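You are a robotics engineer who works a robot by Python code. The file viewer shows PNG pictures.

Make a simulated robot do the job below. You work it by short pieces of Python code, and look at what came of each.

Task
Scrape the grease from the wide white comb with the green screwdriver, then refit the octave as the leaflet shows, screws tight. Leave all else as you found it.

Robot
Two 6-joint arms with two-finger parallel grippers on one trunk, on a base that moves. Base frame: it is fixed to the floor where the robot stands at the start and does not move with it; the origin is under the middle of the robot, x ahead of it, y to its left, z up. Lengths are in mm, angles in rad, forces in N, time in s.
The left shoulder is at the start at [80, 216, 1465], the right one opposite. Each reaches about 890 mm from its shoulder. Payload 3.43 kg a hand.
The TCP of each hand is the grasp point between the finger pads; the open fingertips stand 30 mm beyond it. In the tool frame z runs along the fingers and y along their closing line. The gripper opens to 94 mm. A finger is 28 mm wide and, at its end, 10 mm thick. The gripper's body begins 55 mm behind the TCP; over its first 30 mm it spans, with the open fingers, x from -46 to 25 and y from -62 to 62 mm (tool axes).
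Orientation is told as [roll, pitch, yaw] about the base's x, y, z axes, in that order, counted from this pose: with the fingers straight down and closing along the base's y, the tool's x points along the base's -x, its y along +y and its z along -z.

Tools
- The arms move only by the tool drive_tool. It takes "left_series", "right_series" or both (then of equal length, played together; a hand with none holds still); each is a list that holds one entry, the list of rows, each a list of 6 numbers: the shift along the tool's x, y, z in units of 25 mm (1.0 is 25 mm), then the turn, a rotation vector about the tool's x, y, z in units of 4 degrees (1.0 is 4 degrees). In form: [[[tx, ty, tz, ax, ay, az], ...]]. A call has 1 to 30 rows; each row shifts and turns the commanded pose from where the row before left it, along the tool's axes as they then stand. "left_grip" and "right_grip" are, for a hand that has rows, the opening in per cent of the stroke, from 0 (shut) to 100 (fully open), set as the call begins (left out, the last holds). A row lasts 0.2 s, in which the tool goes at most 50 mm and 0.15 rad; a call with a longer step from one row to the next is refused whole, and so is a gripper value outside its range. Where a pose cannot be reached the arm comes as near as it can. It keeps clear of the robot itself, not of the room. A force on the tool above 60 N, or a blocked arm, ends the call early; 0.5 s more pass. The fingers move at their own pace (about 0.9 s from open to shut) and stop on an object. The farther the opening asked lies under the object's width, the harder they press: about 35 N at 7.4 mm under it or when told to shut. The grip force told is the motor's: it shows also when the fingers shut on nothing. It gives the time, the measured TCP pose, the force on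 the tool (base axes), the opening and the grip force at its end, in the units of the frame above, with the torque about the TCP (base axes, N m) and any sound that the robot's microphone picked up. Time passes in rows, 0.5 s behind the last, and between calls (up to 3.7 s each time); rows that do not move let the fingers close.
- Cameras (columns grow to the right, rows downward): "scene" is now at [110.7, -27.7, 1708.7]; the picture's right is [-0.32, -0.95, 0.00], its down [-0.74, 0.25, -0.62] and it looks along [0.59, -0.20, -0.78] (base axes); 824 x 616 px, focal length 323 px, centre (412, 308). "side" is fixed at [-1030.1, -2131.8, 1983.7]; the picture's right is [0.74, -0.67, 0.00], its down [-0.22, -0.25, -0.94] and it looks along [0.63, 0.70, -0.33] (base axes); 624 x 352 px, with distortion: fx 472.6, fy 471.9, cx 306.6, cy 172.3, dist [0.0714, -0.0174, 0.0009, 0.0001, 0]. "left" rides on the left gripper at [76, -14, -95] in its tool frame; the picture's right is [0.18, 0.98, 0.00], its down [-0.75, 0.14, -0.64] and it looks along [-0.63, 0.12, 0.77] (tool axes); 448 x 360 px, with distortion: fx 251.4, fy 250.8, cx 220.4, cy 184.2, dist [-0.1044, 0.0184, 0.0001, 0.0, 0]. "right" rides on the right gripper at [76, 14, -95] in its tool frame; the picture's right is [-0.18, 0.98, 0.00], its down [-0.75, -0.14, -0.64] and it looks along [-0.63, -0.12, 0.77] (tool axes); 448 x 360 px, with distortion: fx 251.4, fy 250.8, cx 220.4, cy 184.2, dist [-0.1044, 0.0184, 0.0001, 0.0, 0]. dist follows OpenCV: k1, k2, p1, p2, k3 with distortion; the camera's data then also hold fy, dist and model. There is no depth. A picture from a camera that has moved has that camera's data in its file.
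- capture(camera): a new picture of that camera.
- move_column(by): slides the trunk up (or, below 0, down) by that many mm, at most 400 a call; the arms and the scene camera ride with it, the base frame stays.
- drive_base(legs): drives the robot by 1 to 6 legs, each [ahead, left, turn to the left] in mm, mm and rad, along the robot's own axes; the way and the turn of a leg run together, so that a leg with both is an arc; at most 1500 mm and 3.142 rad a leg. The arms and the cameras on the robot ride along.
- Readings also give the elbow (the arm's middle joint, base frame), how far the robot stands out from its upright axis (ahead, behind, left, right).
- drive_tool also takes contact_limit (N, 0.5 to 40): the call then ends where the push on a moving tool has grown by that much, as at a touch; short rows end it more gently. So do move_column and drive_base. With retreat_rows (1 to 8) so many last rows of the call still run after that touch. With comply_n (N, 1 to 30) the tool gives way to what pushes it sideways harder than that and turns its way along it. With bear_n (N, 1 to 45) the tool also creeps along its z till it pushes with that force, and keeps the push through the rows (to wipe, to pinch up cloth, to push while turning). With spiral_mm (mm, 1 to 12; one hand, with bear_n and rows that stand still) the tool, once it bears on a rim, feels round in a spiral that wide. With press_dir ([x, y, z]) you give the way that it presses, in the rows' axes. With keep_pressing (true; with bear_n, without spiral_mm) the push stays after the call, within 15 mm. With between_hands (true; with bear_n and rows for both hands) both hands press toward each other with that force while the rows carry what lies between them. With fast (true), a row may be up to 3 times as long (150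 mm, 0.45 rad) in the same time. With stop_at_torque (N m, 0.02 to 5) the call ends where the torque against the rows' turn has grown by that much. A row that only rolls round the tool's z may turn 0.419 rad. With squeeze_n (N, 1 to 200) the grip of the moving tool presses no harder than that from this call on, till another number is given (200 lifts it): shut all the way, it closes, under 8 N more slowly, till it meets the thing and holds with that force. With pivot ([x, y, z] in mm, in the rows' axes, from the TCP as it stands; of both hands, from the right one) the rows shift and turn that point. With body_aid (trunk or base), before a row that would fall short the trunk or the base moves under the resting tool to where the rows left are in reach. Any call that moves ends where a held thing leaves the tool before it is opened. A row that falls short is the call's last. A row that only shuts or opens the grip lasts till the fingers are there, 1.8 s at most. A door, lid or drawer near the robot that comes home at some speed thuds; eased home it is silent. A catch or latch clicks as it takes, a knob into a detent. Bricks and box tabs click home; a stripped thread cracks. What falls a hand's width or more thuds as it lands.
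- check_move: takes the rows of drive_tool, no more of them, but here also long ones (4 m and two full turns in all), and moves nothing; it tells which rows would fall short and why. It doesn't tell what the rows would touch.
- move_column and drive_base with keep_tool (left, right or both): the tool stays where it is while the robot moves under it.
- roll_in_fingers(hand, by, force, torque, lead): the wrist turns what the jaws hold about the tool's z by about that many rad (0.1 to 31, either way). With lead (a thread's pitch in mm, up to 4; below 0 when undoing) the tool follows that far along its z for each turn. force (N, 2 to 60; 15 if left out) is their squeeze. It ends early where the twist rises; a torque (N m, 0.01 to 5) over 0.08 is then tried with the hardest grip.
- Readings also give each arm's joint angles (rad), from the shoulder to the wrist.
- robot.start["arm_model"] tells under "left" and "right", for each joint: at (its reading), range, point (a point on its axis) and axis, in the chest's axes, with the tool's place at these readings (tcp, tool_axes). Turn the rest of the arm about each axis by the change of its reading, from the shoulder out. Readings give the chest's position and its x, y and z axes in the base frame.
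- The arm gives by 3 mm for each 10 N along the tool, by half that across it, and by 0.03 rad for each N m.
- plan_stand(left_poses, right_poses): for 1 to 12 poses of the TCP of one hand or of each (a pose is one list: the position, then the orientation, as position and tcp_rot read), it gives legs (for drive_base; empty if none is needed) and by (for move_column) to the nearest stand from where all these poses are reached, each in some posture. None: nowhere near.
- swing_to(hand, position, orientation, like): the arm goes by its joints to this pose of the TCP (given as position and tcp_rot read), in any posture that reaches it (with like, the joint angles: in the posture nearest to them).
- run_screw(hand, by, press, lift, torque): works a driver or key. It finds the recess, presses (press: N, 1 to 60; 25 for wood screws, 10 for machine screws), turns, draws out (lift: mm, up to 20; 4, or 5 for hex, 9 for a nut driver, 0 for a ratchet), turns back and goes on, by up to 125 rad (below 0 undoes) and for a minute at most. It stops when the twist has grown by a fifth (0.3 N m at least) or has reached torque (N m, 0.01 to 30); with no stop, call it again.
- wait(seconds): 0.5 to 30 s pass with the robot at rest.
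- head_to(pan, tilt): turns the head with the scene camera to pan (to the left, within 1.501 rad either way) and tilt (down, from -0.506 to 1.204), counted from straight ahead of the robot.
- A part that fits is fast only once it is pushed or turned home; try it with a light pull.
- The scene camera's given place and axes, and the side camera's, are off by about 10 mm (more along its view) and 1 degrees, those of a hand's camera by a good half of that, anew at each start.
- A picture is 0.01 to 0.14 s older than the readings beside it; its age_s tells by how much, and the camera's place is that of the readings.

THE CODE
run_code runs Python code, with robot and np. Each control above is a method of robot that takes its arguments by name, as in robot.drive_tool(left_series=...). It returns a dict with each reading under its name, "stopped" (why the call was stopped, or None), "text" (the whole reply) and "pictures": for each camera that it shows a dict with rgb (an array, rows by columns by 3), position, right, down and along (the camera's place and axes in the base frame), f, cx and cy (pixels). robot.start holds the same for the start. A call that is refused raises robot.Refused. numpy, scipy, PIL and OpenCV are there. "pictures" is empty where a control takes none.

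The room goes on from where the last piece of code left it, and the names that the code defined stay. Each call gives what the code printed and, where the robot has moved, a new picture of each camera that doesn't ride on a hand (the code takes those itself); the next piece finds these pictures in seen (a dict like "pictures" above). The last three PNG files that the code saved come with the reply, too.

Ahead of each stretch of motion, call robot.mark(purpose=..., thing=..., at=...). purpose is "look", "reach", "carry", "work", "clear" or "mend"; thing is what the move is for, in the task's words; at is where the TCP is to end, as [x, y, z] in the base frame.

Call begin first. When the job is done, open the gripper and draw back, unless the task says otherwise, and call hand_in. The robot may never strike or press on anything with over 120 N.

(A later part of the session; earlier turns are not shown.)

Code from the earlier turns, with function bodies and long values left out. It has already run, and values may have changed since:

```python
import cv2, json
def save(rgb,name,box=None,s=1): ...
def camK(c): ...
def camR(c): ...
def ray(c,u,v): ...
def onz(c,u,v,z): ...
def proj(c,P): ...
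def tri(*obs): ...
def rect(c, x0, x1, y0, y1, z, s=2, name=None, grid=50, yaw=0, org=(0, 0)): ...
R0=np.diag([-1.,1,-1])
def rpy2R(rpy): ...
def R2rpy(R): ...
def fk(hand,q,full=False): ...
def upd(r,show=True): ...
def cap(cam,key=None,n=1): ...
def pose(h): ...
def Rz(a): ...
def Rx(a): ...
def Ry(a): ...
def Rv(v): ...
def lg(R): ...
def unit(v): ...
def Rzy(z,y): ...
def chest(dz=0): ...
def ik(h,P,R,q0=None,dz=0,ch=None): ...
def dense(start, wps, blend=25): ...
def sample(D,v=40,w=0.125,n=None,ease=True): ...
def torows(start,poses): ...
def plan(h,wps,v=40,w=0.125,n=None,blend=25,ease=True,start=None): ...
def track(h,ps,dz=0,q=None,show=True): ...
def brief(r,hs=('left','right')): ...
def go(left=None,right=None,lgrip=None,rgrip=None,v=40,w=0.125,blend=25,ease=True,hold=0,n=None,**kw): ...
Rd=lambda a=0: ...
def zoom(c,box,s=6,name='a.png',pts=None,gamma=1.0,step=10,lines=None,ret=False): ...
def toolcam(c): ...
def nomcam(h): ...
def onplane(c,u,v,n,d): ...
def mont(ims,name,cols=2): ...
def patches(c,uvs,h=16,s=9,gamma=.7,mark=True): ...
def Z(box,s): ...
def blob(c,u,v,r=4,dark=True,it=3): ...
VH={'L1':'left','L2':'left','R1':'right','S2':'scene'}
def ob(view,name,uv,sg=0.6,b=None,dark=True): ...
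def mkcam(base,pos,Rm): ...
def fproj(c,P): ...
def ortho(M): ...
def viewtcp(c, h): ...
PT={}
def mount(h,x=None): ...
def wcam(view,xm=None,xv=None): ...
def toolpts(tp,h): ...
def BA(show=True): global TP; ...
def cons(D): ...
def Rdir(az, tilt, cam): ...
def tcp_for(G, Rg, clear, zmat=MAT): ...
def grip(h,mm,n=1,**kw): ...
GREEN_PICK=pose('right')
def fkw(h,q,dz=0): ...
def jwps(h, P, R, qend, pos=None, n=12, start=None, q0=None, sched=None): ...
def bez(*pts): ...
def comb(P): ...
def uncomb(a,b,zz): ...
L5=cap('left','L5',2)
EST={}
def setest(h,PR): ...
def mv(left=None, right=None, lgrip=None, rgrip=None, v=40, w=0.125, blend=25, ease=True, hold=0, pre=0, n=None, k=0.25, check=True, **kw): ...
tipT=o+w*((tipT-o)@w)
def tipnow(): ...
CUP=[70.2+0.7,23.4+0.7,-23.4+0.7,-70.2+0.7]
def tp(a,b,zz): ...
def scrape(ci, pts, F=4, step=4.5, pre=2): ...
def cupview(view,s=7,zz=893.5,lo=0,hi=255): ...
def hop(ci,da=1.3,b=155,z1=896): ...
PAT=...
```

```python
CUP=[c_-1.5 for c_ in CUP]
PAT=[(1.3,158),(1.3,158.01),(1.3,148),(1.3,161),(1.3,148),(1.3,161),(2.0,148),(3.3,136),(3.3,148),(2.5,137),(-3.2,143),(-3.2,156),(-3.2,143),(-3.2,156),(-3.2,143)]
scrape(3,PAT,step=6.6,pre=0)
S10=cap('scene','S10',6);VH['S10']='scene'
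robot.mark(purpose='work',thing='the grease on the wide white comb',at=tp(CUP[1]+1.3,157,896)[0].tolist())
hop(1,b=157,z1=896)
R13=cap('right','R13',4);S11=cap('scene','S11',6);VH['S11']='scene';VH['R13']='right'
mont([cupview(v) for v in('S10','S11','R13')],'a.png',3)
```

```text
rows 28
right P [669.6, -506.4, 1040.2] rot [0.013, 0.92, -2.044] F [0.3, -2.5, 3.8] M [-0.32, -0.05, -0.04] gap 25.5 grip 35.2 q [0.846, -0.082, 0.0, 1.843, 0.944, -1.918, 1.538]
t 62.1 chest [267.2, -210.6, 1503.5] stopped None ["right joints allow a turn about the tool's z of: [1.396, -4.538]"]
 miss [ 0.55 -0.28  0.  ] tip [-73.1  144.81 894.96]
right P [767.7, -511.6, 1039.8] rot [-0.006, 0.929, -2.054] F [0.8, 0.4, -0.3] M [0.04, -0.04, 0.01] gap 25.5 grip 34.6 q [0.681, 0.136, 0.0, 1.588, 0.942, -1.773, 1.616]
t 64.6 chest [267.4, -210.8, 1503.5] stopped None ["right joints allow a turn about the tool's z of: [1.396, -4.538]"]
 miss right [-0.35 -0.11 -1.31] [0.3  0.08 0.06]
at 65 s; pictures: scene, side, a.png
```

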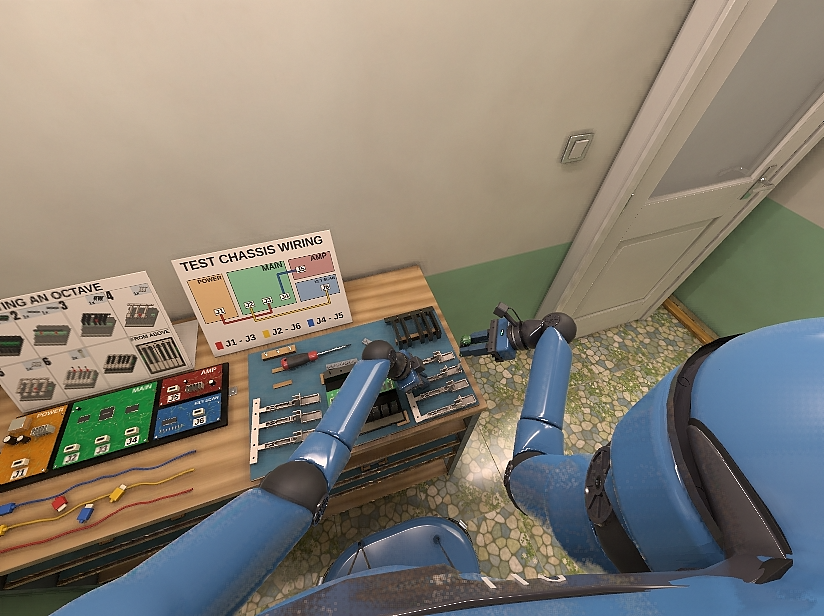

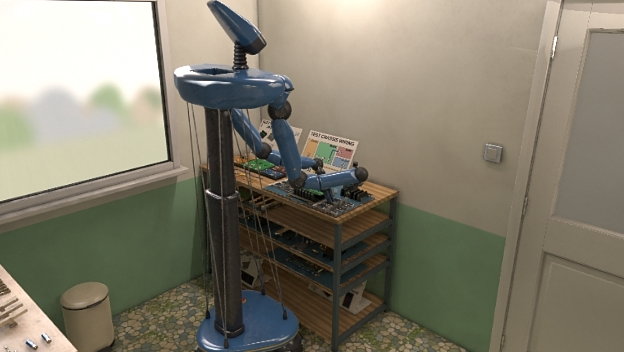

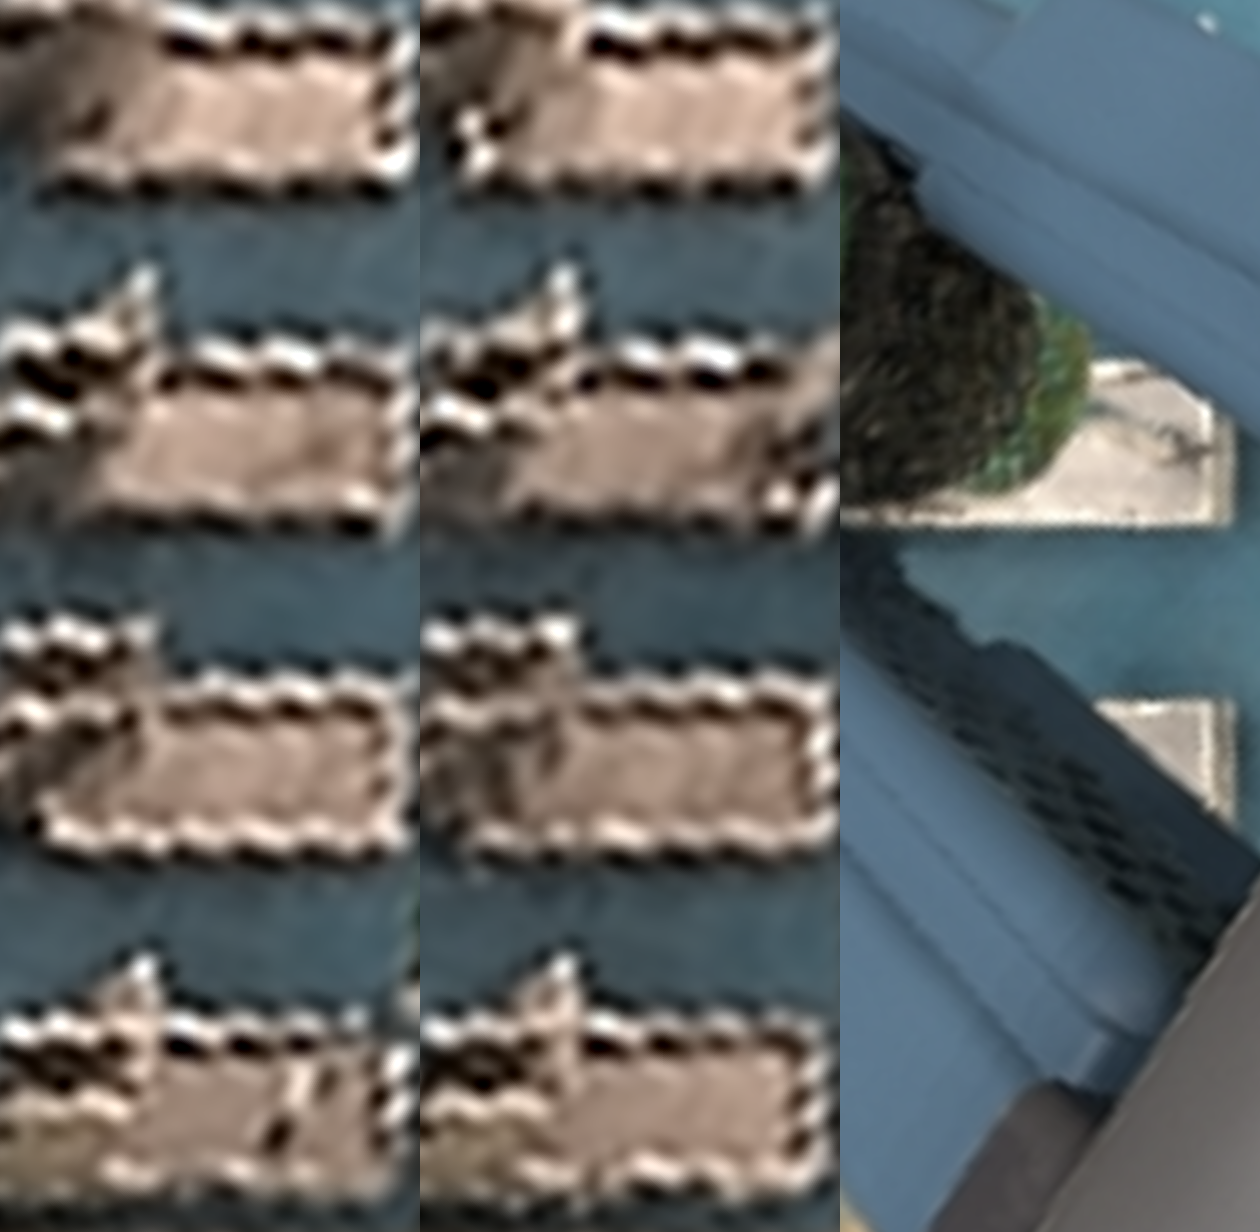

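```python
PAT=[(1.8,157.01),(1.8,157.02),(1.8,147),(1.8,160),(1.8,147),(1.8,160),(-2.7,152),(-2.7,142),(-2.7,156),(-2.7,142),(-2.7,156),(-2.7,142)]
scrape(1,PAT,step=6.6,pre=1)
robot.mark(purpose='clear',thing='the wide white comb',at=tp(CUP[0]-8,138,945)[0].tolist())
mv(right=[tp(CUP[1]-2.7,143,925),tp(CUP[0]-8,138,945)],v=20,blend=12)
R14=cap('right','R14',5);S12=cap('scene','S12',8);VH['S12']='scene';VH['R14']='right'
mont([cupview('S12',lo=60,hi=230),cupview('R14',lo=100)],'a.png',2)
zoom(R14,(0,0,448,260),3.3,'b.png')
```

```text
rows 27
right P [762.6, -497.8, 1039.4] rot [0.012, 0.916, -2.043] F [0.2, -1.7, 3.8] M [-0.3, -0.08, -0.04] gap 25.5 grip 35.3 q [0.66, 0.101, 0.0, 1.637, 0.932, -1.759, 1.634]
t 70.4 chest [267.2, -210.8, 1503.5] stopped None ["right joints allow a turn about the tool's z of: [1.222, -4.538]"]
 miss [-0.24 -0.72  0.  ] tip [ 19.88 144.59 894.07]
right P [804.6, -487.8, 1088.9] rot [0.007, 0.924, -2.047] F [-0.2, -0.5, 0.0] M [-0.04, 0.06, 0.02] gap 25.5 grip 35.4 q [0.59, 0.199, 0.0, 1.662, 0.955, -1.773, 1.778]
t 72.1 chest [267.6, -210.8, 1503.5] stopped None ["right joints allow a turn about the tool's z of: [1.222, -4.712]"]
 miss right [ 0.81  1.56 -1.21] [-0.16 -0.19 -0.13]
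at 72 s; pictures: scene, side, a.png, b.png
```

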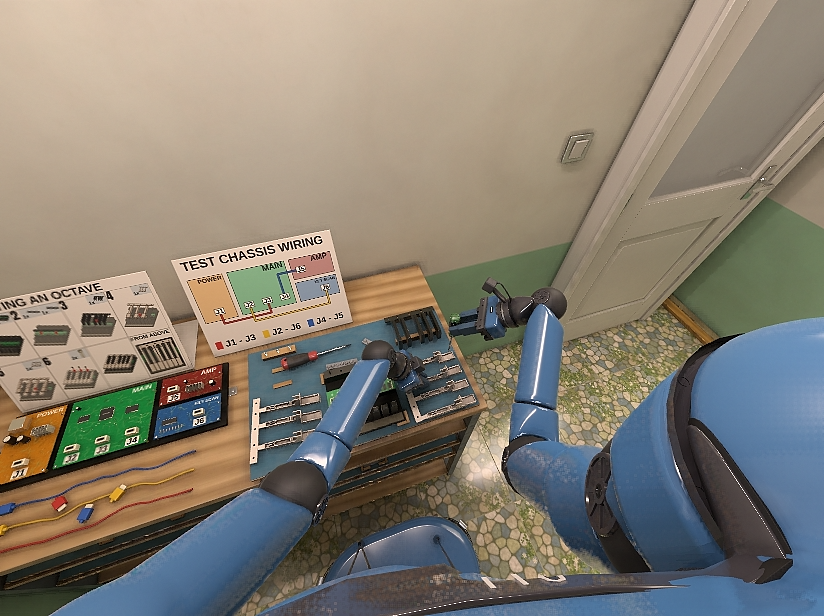

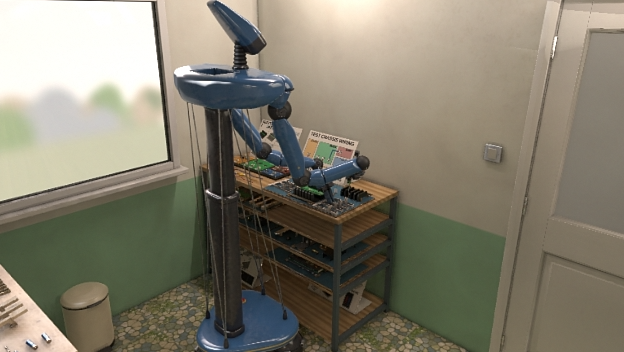

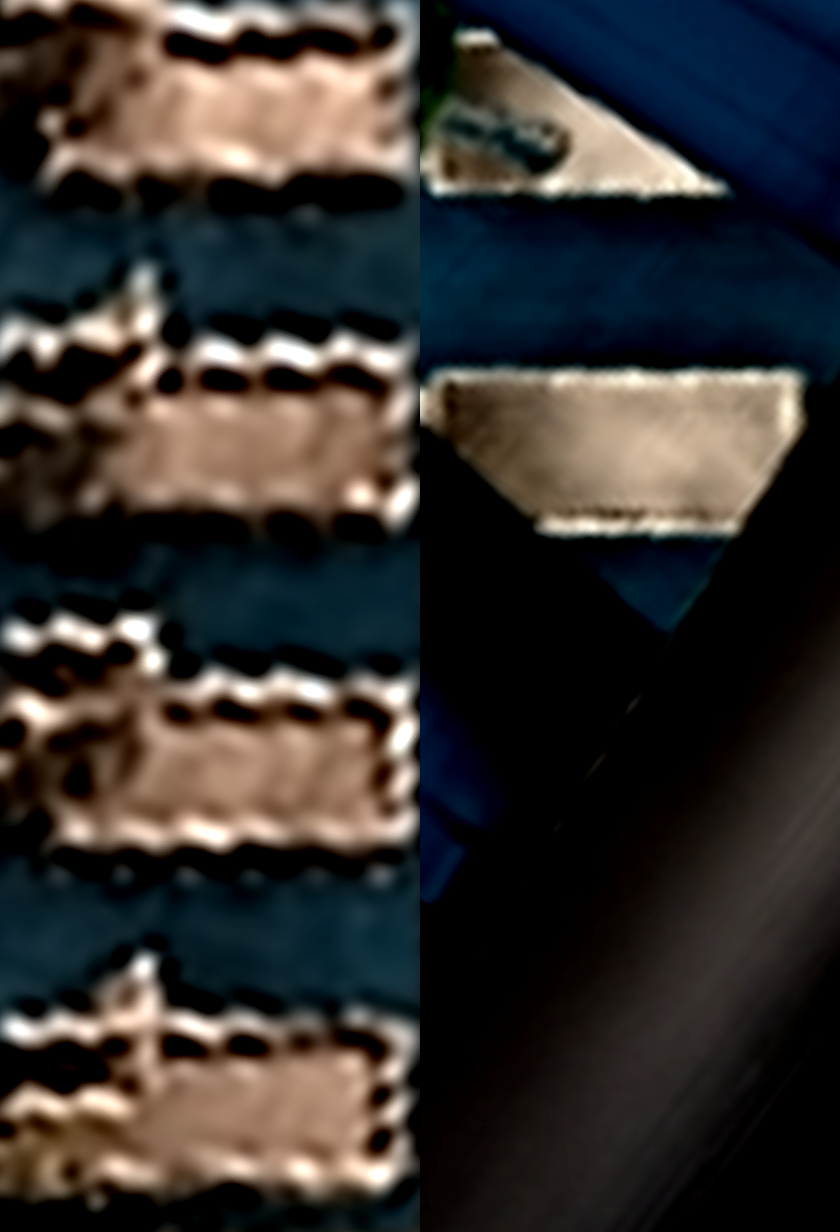

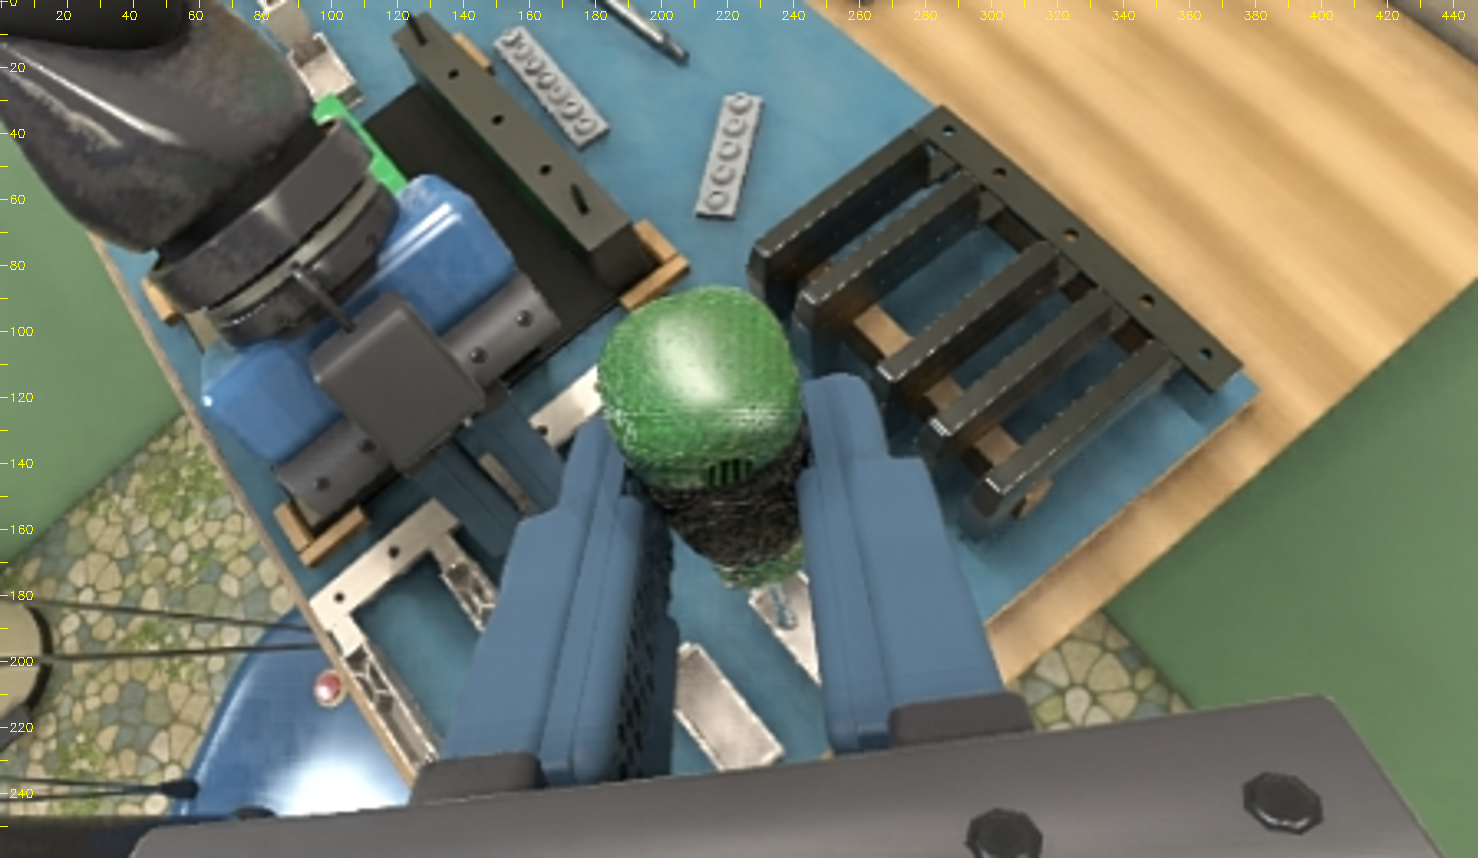

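```python
MASK=np.zeros((360,448),np.uint8)
cv2.fillPoly(MASK,[np.array([(125,245),(158,155),(173,125),(180,108),(193,88),(225,84),(245,111),(264,110),(282,136),(315,210),(448,200),(448,360),(0,360),(0,250)])],1)
def camat(h,P,R):
    m=mount(h);return mkcam(m,P+R@m['position'],R@camR(m))
spots=np.array([uncomb(c_+da,b,893.5) for c_ in(70.9,24.1,-22.7,-69.5) for da,b in((3.6,142),(-3.2,147.8),(1.3,154.6))])
Pp=np.array([984.2,-264.3,924.3]);Rp=GREEN_PICK[1]
qp,e,m=ik('right',Pp+[0,0,185],Rp,q0=[0,0.96,0,0.53,0.6,-1.5,-1.6]);print(qp,e,m)
P0=EST['right'][0]
wpr=jwps('right',Pp+[0,0,185],Rp,qp,pos=bez(P0,(800,-500,1105),(850,-380,1095),Pp+[0,0,185]),start=EST['right'])
rr,pr=plan('right',wpr,w=0.14,blend=10,start=EST['right'])
for i,(P,R) in enumerate(pr):
    c=camat('right',P,R);uv=fproj(c,spots);dep=(spots-c['position'])@c['along']
    vis=[(d>0 and 3<u<445 and 3<v<357 and not MASK[int(v),int(u)]) for (u,v),d in zip(uv,dep)]
    print(i,P,''.join('x' if k else '.' for k in vis),uv[7].round(),uv[10].round(),c['position'].round())
L6=cap('left','L6',6);mont([zoom(L5,(90,145,140,195),12,ret=True),zoom(L6,(90,145,140,195),12,ret=True)],'a.png')
```

```text
[ 0.    0.94  0.    0.61  0.61 -1.56 -1.57] 3.3884906414300873e-13 0.4513362152615721
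0 [ 804.03 -489.   1090.69] ............ [180. 244.] [150. 266.] [ 796. -520. 1204.]
1 [ 804.1  -489.05 1092.29] ............ [161. 237.] [128. 256.] [ 789. -515. 1207.]
2 [ 804.72 -487.94 1093.68] .........xx. [143. 229.] [106. 245.] [ 783. -510. 1208.]
3 [ 805.92 -485.59 1094.84] ......xxxxxx [124. 221.] [ 85. 233.] [ 776. -504. 1208.]
4 [ 807.6  -482.37 1095.87] ......xxxxxx [105. 211.] [ 63. 220.] [ 770. -499. 1207.]
5 [ 809.97 -477.87 1096.69] ...xxxxxxxxx [ 86. 201.] [ 40. 205.] [ 765. -494. 1205.]
6 [ 812.71 -472.79 1097.43] ...xxxxxxxxx [ 66. 188.] [ 17. 187.] [ 760. -489. 1202.]
7 [ 816.29 -466.4  1097.99] xxxxxxxxx... [ 45. 174.] [ -8. 167.] [ 757. -484. 1199.]
8 [ 820.12 -459.67 1098.52] xxxxxxxxx... [ 23. 157.] [-34. 142.] [ 755. -479. 1195.]
9 [ 824.92 -451.64 1098.9 ] xxxxxxx..... [ -2. 136.] [-64. 113.] [ 754. -475. 1191.]
10 [ 829.87 -443.44 1099.28] xxxxxx...... [-27. 111.] [-101.   75.] [ 754. -471. 1186.]
11 [ 835.91 -434.04 1099.58] xxxx........ [-58.  78.] [-160.   18.] [ 757. -467. 1181.]
12 [ 842.04 -424.56 1099.87] xxx......... [-95.  34.] [-299. -100.] [ 760. -463. 1176.]
13 [ 849.3  -414.05 1100.16] x........... [-164.  -40.] [-873. -550.] [ 766. -460. 1171.]
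14 [ 856.68 -403.45 1100.45] ............ [-363. -232.] [-4465. -3687.] [ 774. -456. 1166.]
15 [ 865.12 -392.09 1100.79] ............ [-1414. -1244.] [-54213. -55469.] [ 783. -452. 1161.]
16 [ 873.83 -380.55 1101.14] ............ [-10698. -11657.] [-4916556. -6349281.] [ 795. -448. 1157.]
17 [ 883.41 -368.56 1101.59] ............ [-266132. -367423.] [4.27e+08 7.22e+08] [ 808. -444. 1153.]
18 [ 893.48 -356.32 1102.09] ............ [-1.70e+09 -3.14e+09] [258898. 615719.] [ 823. -439. 1150.]
19 [ 904.2  -343.85 1102.7 ] ............ [2837735. 7595404.] [13517. 51790.] [ 840. -433. 1147.]
20 [ 915.66 -331.12 1103.42] ............ [ 41271. 196009.] [ 1589. 14072.] [ 859. -426. 1145.]
21 [ 927.51 -318.32 1104.23] ............ [ 2081. 39049.] [-217. 7377.] [ 880. -419. 1144.]
22 [ 940.39 -305.33 1105.25] ............ [-1874. 18126.] [-1084.  5967.] [ 902. -411. 1143.]
23 [ 953.42 -292.33 1106.31] ............ [-4152. 15390.] [-2558.  7133.] [ 925. -401. 1143.]
24 [ 967.71 -279.3  1107.69] ............ [-9850. 21510.] [-7299. 12900.] [ 950. -390. 1144.]
25 [ 979.18 -268.86 1108.81] ............ [-26902.  42989.] [-23214.  30941.] [ 970. -381. 1145.]
26 [ 984.2 -264.3 1109.3] ............ [-47494.  67435.] [-44052.  52693.] [ 979. -377. 1146.]
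at 72 s; pictures: a.png
```

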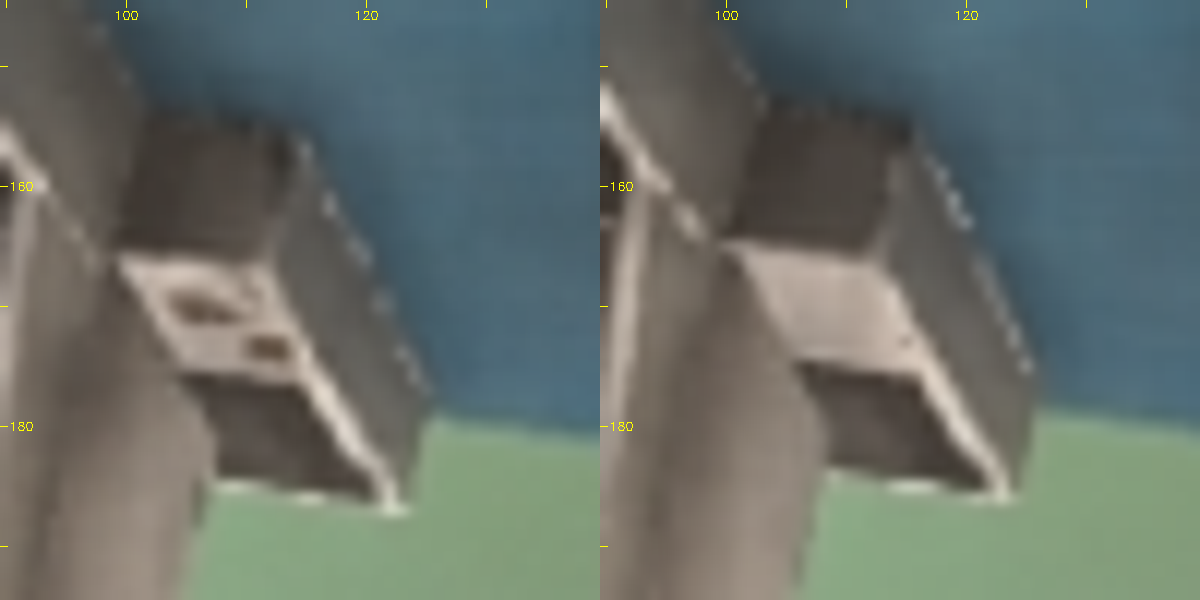

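```python
robot.mark(purpose='carry',thing='the green screwdriver',at=Pp.tolist())
mv(right=[pr[1],pr[4]],w=0.14,blend=10)
R15=cap('right','R15',8);VH['R15']='right'
mont([cupview('R15',lo=90,hi=240)],'a.png',1)
zoom(R15,(20,150,170,260),8,'b.png')
```

```text
right P [807.4, -480.8, 1095.2] rot [0.572, 0.703, -1.177] F [0.2, 0.7, -0.4] M [-0.02, 0.05, -0.01] gap 25.5 grip 34.8 q [0.553, 0.248, 0.0, 1.642, 0.918, -1.848, 1.19]
t 73.5 chest [267.6, -210.8, 1503.5] stopped None ["right joints allow a turn about the tool's z of: [1.745, -4.189]"]
 miss right [-0.2   1.57 -0.67] [0.07 0.13 0.14]
at 74 s; pictures: scene, side, a.png, b.png
```

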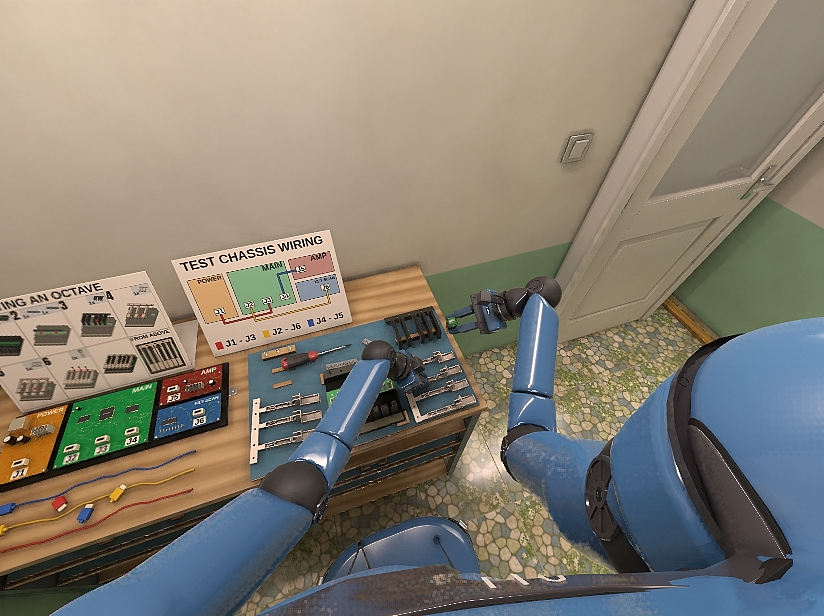

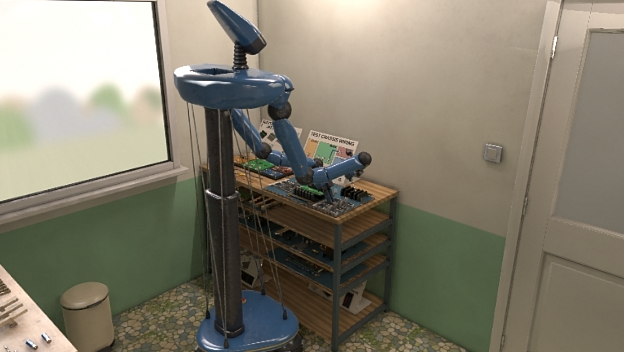

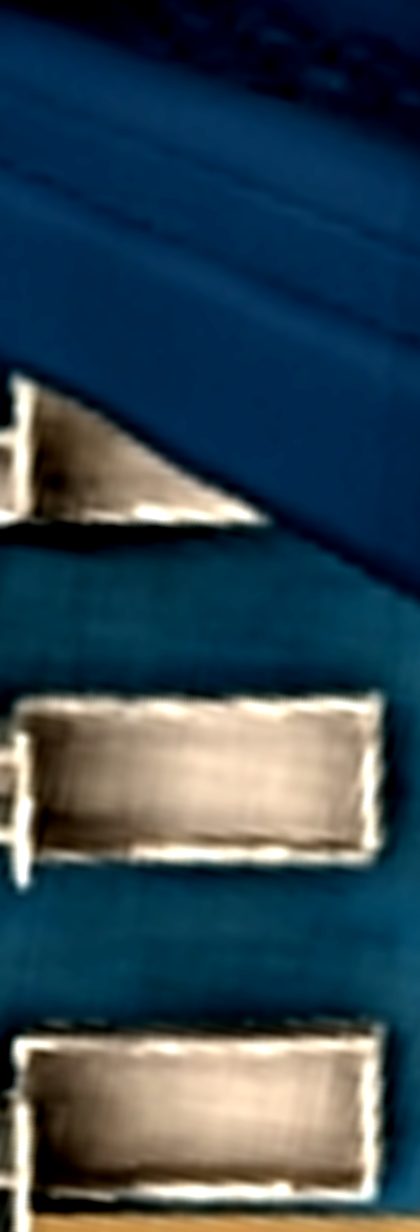

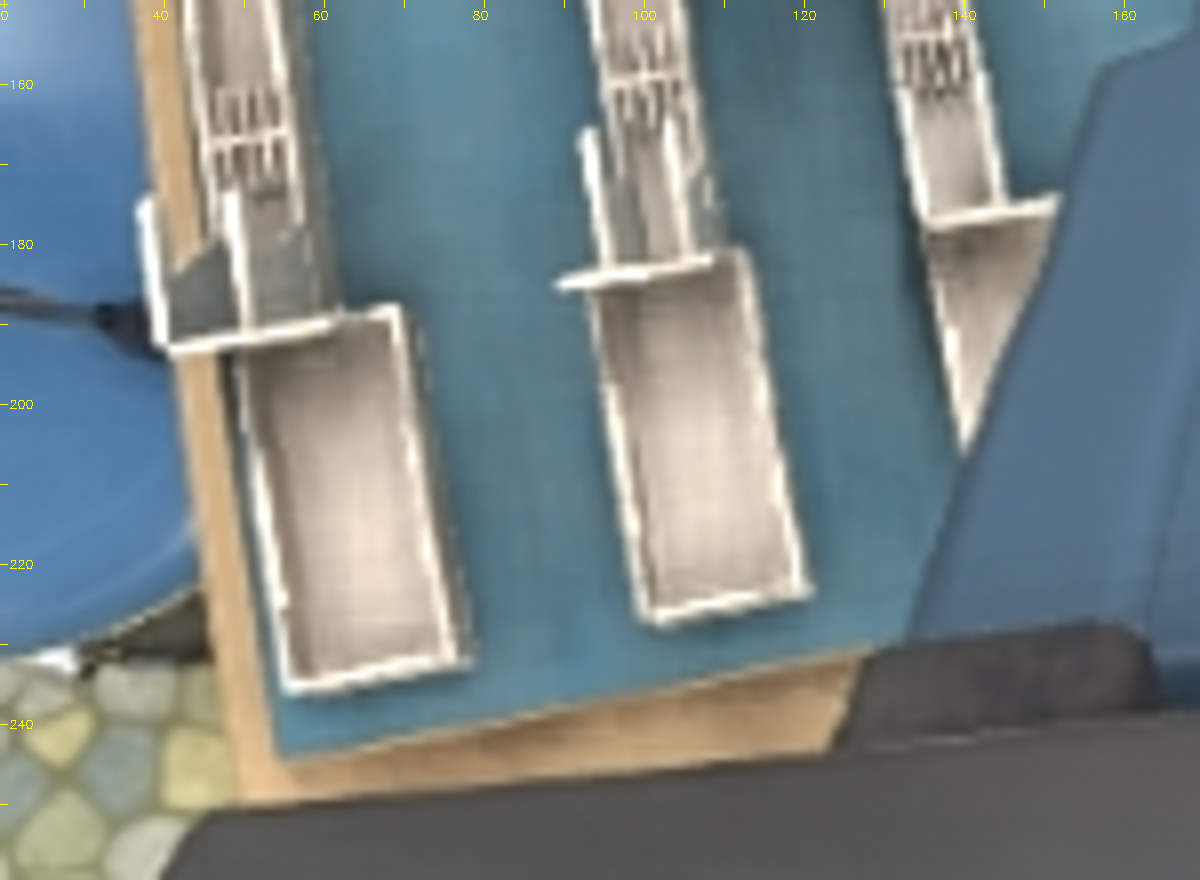

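```python
BAng=np.arctan2(PT['H3'][0]-PT['H1'][0],-(PT['H3'][1]-PT['H1'][1]));print('bed yaw',BAng, np.arctan2(PT['pBR'][0]-PT['pBL'][0],-(PT['pBR'][1]-PT['pBL'][1])),np.arctan2(PT['d1'][0]-PT['d12'][0],-(PT['d1'][1]-PT['d12'][1])))
BAng=0.0688
bx=np.array([np.cos(BAng),np.sin(BAng),0]);by=np.array([-np.sin(BAng),np.cos(BAng),0])
def bed(P): d=np.array(P)-PT['H2'];return np.array([d@bx,d@by,P[2]])
def unbed(a,b,zz): p=PT['H2']+a*bx+b*by;return np.array([p[0],p[1],zz])
for n in['H1','H2','H3','pBL','pBR','pFL','pFR','d1','d12','lA','lB','ld1','ld6','sA','sB','sC','sD']: print(n,bed(PT[n]))
def brect(view,x0,x1,y0,y1,zz,s=6,name=None,grid=10): return rect(wcam(view),x0,x1,y0,y1,zz,s,name,grid,BAng,PT['H2'][:2])
mont([brect('L1',-110,-40,-100,100,920.5,7),brect('L1',-20,30,-100,100,927,7),brect('R6',-20,60,-100,100,927,7)],'a.png',1)
mont([brect('L2',0,60,-30,110,895.5,9),brect('R6',0,60,-30,110,895.5,9)],'b.png',1)
# finger profile in the tool frame (side face x=+13.7)
m=mount('left')
for uv in[(142.6,105.6),(128,103.5),(122,106),(110,126.5),(96,127.5),(52,192),(79,196)]: print(uv,onplane(m,*uv,[1,0,0],13.7))
```

```text
bed yaw 0.07066921432992414 0.07049708119633336 0.06882166745403409
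H1 [ -0.06  39.91 927.33]
H2 [  0.    0.  927.3]
H3 [  0.09 -40.1  927.36]
pBL [-47.69  89.61 920.86]
pBR [-47.38 -90.01 920.94]
pFL [-94.02  89.71 920.9 ]
pFR [-93.7  -90.05 920.85]
d1 [-58.74 -75.68 921.37]
d12 [-58.74  75.79 921.31]
lA [ 44.23  -9.84 894.88]
lB [ 27.7  -10.82 896.39]
ld1 [ 34.86  -3.6  899.07]
ld6 [ 38.68  61.41 899.15]
sA [105.39 -50.07 896.46]
sB [ 94.34 -37.09 897.43]
sC [ 43.56 -79.38 896.19]
sD [ 55.27 -93.26 896.06]
(142.6, 105.6) [ 13.7  -47.52  29.51]
(128, 103.5) [ 13.7  -55.21  29.35]
(122, 106) [ 13.7  -57.18  25.31]
(110, 126.5) [ 13.7  -55.92   3.02]
(96, 127.5) [ 13.7  -61.24   0.46]
(52, 192) [ 13.7  -59.75 -41.46]
(79, 196) [ 13.7  -51.15 -41.57]
at 74 s; pictures: a.png, b.png
```

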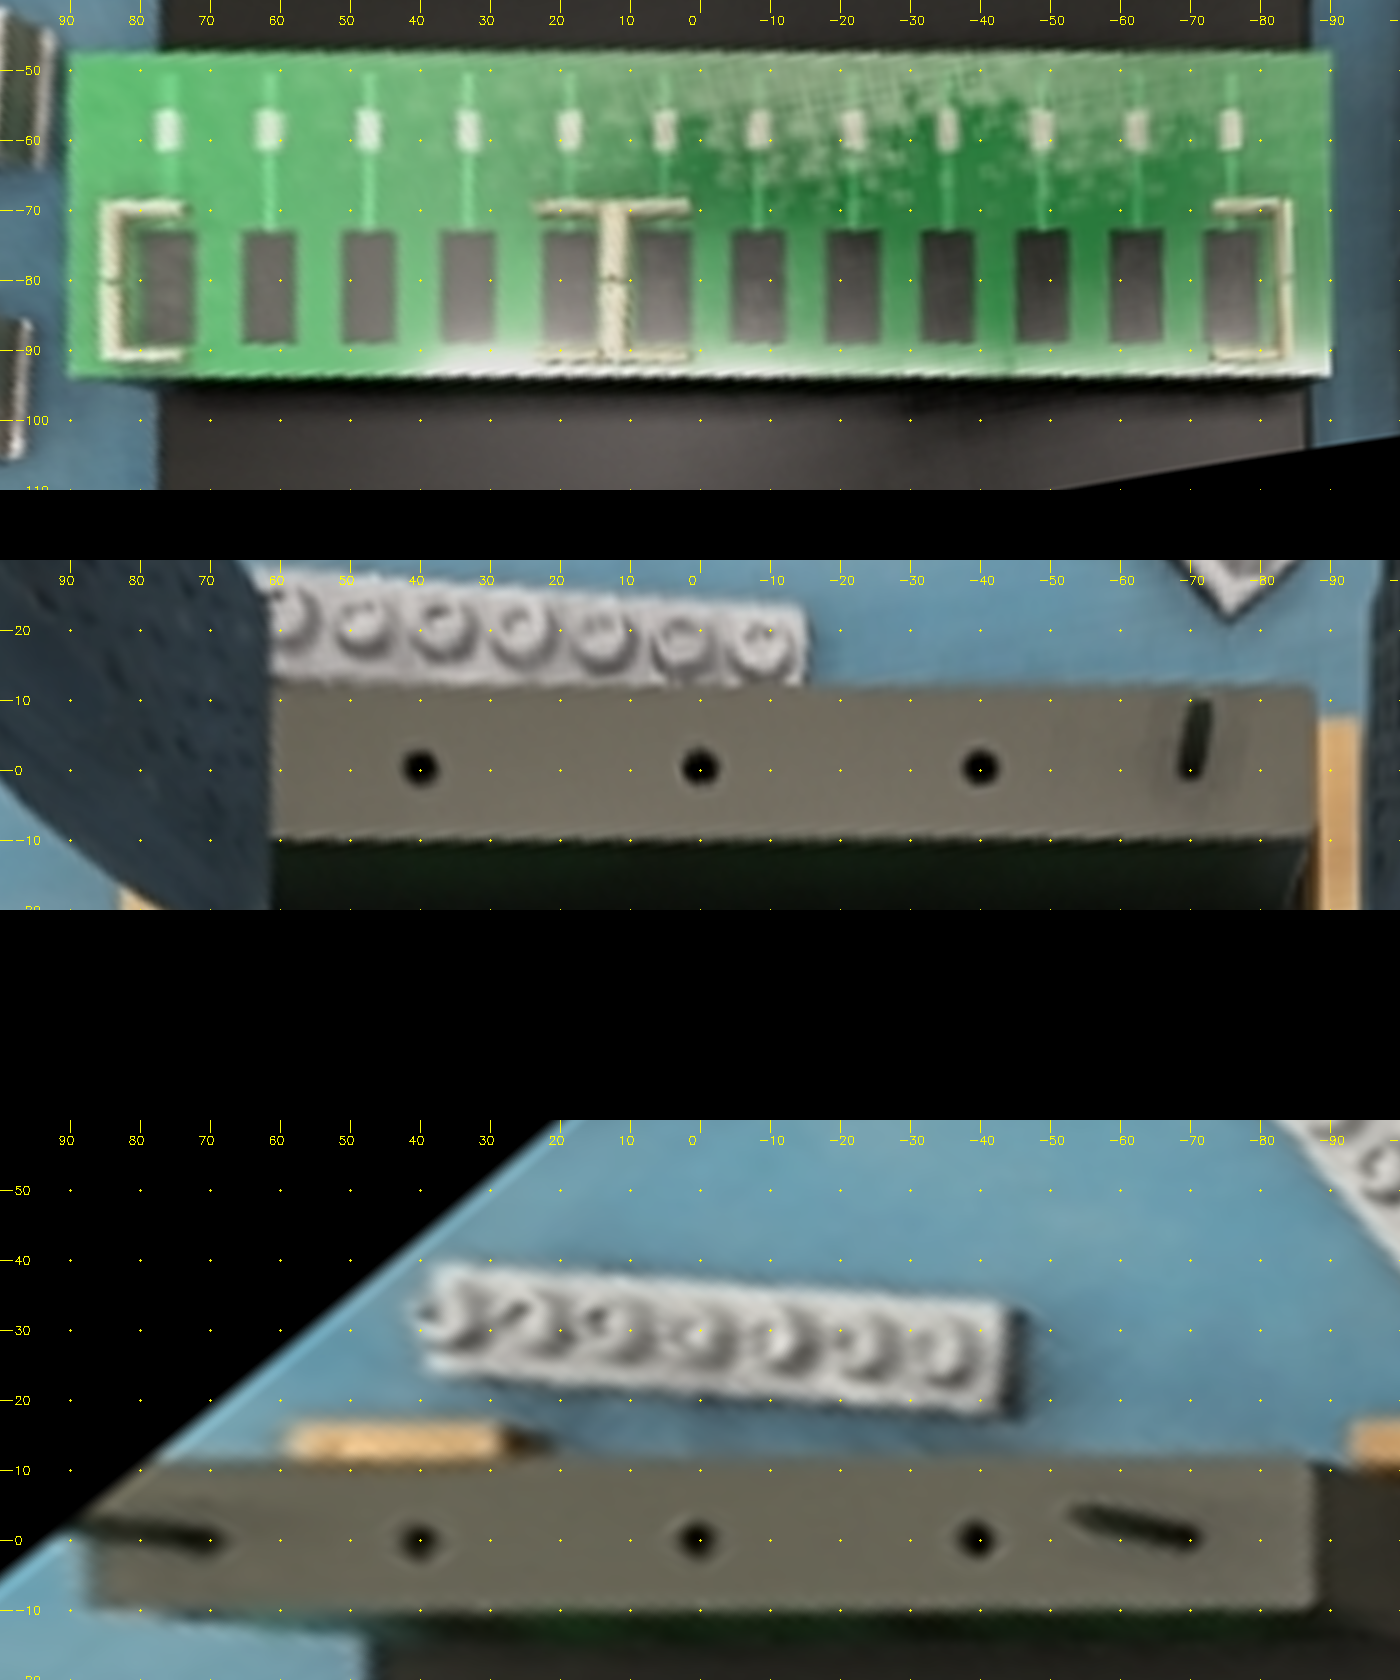

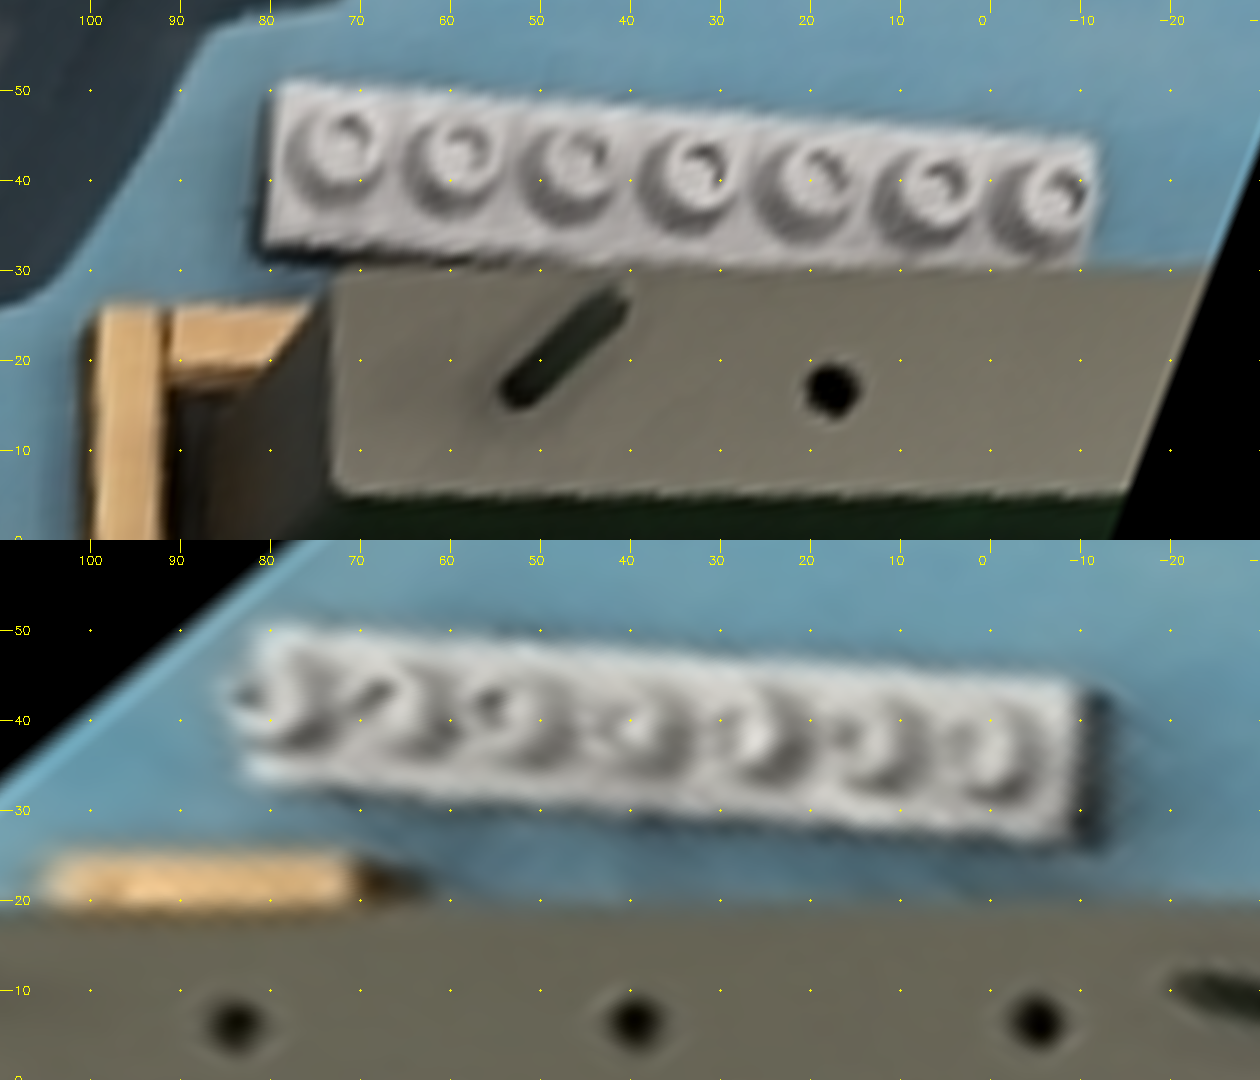

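```python
LSa=0.0688-0.063   # world angle of the long strip's cross axis
Lc=unbed(39.9,47,0)
RL=Rz(LSa-np.pi/2)@R0
RL=Rv(np.array([-np.sin(LSa),np.cos(LSa),0])*-np.radians(2))@RL
print(RL[:,2])
PLh=np.array([Lc[0]+1.5,Lc[1],1145.])
robot.mark(purpose='clear',thing='the wide white comb',at=PLh.tolist())
grip('left',28)
P0,R0l=EST['left']
wpl=[(P0-R0l[:,2]*25+[0,0,45],R0l),(PLh,RL)]
qp,e,m=ik('right',Pp+[0,0,185],Rp,q0=[0,0.96,0,0.53,0.6,-1.5,-1.6])
wpr=pr[5:]
n=len(plan('right',wpr,w=0.14,blend=10,start=EST['right'])[0]);print(n)
rl,pl=plan('left',wpl,n=n,blend=40,start=EST['left']);rr,pr2=plan('right',wpr,w=0.14,n=n,blend=10,start=EST['right'])
track('left',pl);track('right',pr2)
for (P,R),(P2,R2_) in zip(pr2,pl): print(P,P+R@tipT,P2)
print(robot.check_move(left_series=[rl],right_series=[rr])['text'])
```

```text
[ 0.03  0.   -1.  ]
left P [764.0, -370.4, 926.7] rot [-0.002, -0.523, -1.489] F [0.1, -0.5, -0.3] M [0.01, 0.0, 0.02] gap 28.1 grip 0.1 q [-0.648, 0.475, 0.0, 0.909, 0.459, -1.089, -1.058]
t 74.3 chest [268.4, -212.3, 1503.3] stopped None ['left_mean force: [-0.27, 0.11, 0.84]', 'right_mean force: [-0.38, 0.05, -0.66]', "left joints allow a turn about the tool's z of: [1.92, -4.014]"]
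23
left rows 23 ik err 0.0 margin 0.03 dq 0.08 q [-0.36  0.69  0.    1.32 -0.01 -1.98 -1.27]
right rows 23 ik err 0.0 margin 0.14 dq 0.15 q [-0.    0.93  0.    0.63  0.61 -1.56 -1.57]
[ 808.85 -479.78 1096.23] [ 874.57 -476.22  964.75] [ 762.75 -368.62  934.17]
[ 811.37 -475.28 1097.07] [ 887.24 -470.52  971.21] [ 762.51 -365.73  949.75]
[ 814.45 -469.69 1097.7 ] [ 899.7  -462.15  978.15] [ 762.35 -362.73  965.31]
[ 818.05 -463.3  1098.23] [ 911.76 -451.53  985.54] [ 763.46 -357.99  980.34]
[ 822.2  -456.18 1098.69] [ 923.25 -438.79  993.3 ] [ 766.73 -350.47  993.85]
[ 826.95 -448.28 1099.06] [ 934.02 -424.   1001.26] [ 772.02 -340.54 1004.96]
[ 832.19 -439.83 1099.4 ] [ 943.85 -407.58 1009.34] [ 778.58 -329.21 1013.88]
[ 838.11 -430.64 1099.69] [ 952.77 -389.42 1017.39] [ 785.28 -317.74 1022.53]
[ 844.46 -421.06 1099.97] [ 960.47 -370.21 1025.31] [ 791.97 -306.28 1031.19]
[ 851.57 -410.79 1100.25] [ 967.17 -349.69 1032.99] [ 798.67 -294.82 1039.84]
[ 859.07 -400.24 1100.54] [ 972.51 -328.68 1040.3 ] [ 805.37 -283.35 1048.5 ]
[ 867.36 -389.12 1100.88] [ 976.84 -306.95 1047.2 ] [ 812.06 -271.89 1057.15]
[ 876.05 -377.77 1101.24] [ 979.87 -285.22 1053.54] [ 818.76 -260.43 1065.81]
[ 885.49 -366.03 1101.69] [ 981.94 -263.46 1059.33] [ 825.46 -248.96 1074.46]
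[ 895.42 -354.06 1102.2 ] [ 982.96 -242.12 1064.43] [ 832.15 -237.5  1083.12]
[ 905.99 -341.86 1102.81] [ 983.16 -221.4  1068.86] [ 838.85 -226.03 1091.77]
[ 917.21 -329.45 1103.53] [ 982.71 -201.5  1072.58] [ 845.55 -214.57 1100.43]
[ 928.88 -316.95 1104.34] [ 981.65 -182.78 1075.51] [ 852.24 -203.11 1109.08]
[ 941.44 -304.29 1105.34] [ 980.51 -165.24 1077.83] [ 858.94 -191.64 1117.74]
[ 954.25 -291.62 1106.4 ] [ 979.03 -149.26 1079.25] [ 865.64 -180.18 1126.39]
[ 968.13 -278.92 1107.74] [ 978.08 -134.82 1080.24] [ 872.33 -168.72 1135.05]
[ 979.31 -268.75 1108.82] [ 977.33 -124.51 1080.35] [ 877.69 -159.54 1141.97]
[ 984.2 -264.3 1109.3] [ 977.02 -120.36 1080.19] [ 880.04 -155.53 1145.  ]
every row is in reach
at 74 s; pictures: scene, side
```

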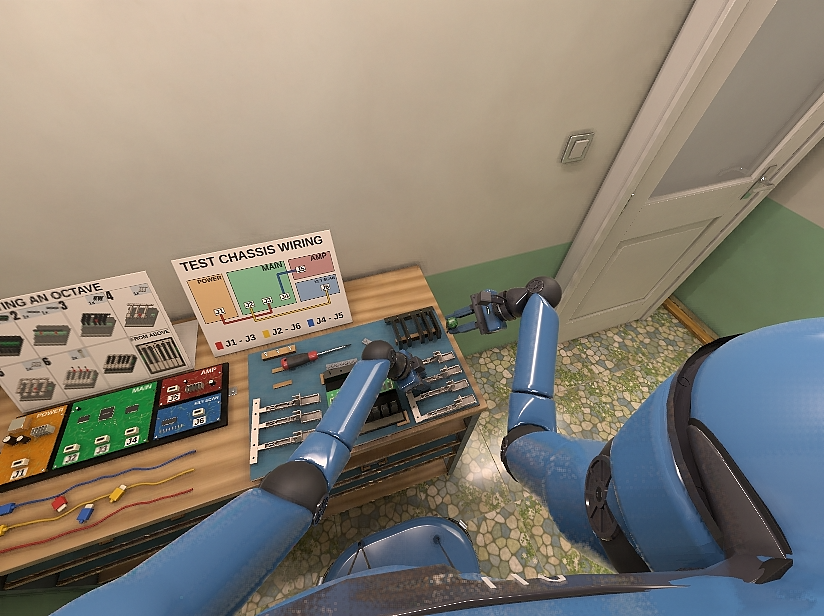

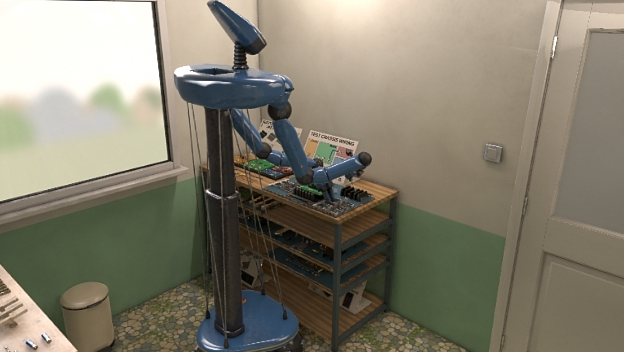

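```python
rl,pl=plan('left',wpl,n=14,blend=40,start=EST['left']);rl=rl+[[0.]*6]*(len(rr)-14)
robot.mark(purpose='carry',thing='the green screwdriver',at=Pp.tolist())
r=robot.drive_tool(left_series=[rl],right_series=[rr]);upd(r,False);brief(r)
if not r['stopped']:
    r=robot.move_column(by=-170);upd(r,False);brief(r)
    L7=cap('left','L7',4);VH['L7']='left';R16=cap('right','R16',2);VH['R16']='right'
    print(viewtcp(L7,'left')[0],viewtcp(R16,'right')[0])
    zoom(L7,(0,0,448,260),3.3,'a.png',gamma=.8,pts=fproj(wcam('L7'),np.array([PT[n] for n in('H1','H2','H3','lA','lB','ld1','ld6','sA','sB','sC','sD','pBR','pBL','rtip','d12','d1')])))
    zoom(R16,(0,0,448,260),3.3,'b.png',gamma=.8)
```

```text
left P [878.4, -154.2, 1146.3] rot [0.035, -0.001, -1.565] F [0.3, 1.8, -0.6] M [0.06, 0.01, 0.03] gap 28.1 grip 0.1 q [-0.36, 0.689, 0.0, 1.323, -0.01, -1.979, -1.274]
right P [984.1, -264.8, 1108.7] rot [-0.001, -0.606, 1.624] F [-0.4, -0.2, -0.9] M [-0.04, 0.0, -0.01] gap 25.5 grip 35.1 q [0.0, 0.93, 0.0, 0.632, 0.604, -1.557, -1.566]
t 79.4 chest [268.2, -212.2, 1503.4] stopped None ["left joints allow a turn about the tool's z of: [1.745, -4.189]", "right joints allow a turn about the tool's z of: [4.538, -1.396]"]
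left P [878.1, -153.5, 975.3] rot [0.035, -0.001, -1.565] F [0.2, 0.2, -0.3] M [0.01, -0.01, 0.01] gap 28.1 grip 0.0 q [-0.36, 0.689, 0.0, 1.321, -0.01, -1.976, -1.272]
right P [983.5, -265.3, 939.7] rot [0.0, -0.606, 1.622] F [0.3, -0.4, -1.3] M [-0.04, -0.01, 0.04] gap 25.5 grip 35.2 q [0.0, 0.934, 0.0, 0.623, 0.606, -1.552, -1.567]
t 82.1 chest [267.6, -212.4, 1335.2] stopped None []
[ 877.82 -154.3   975.27] [ 983.92 -264.35  939.04]
at 82 s; pictures: scene, side, a.png, b.png
```

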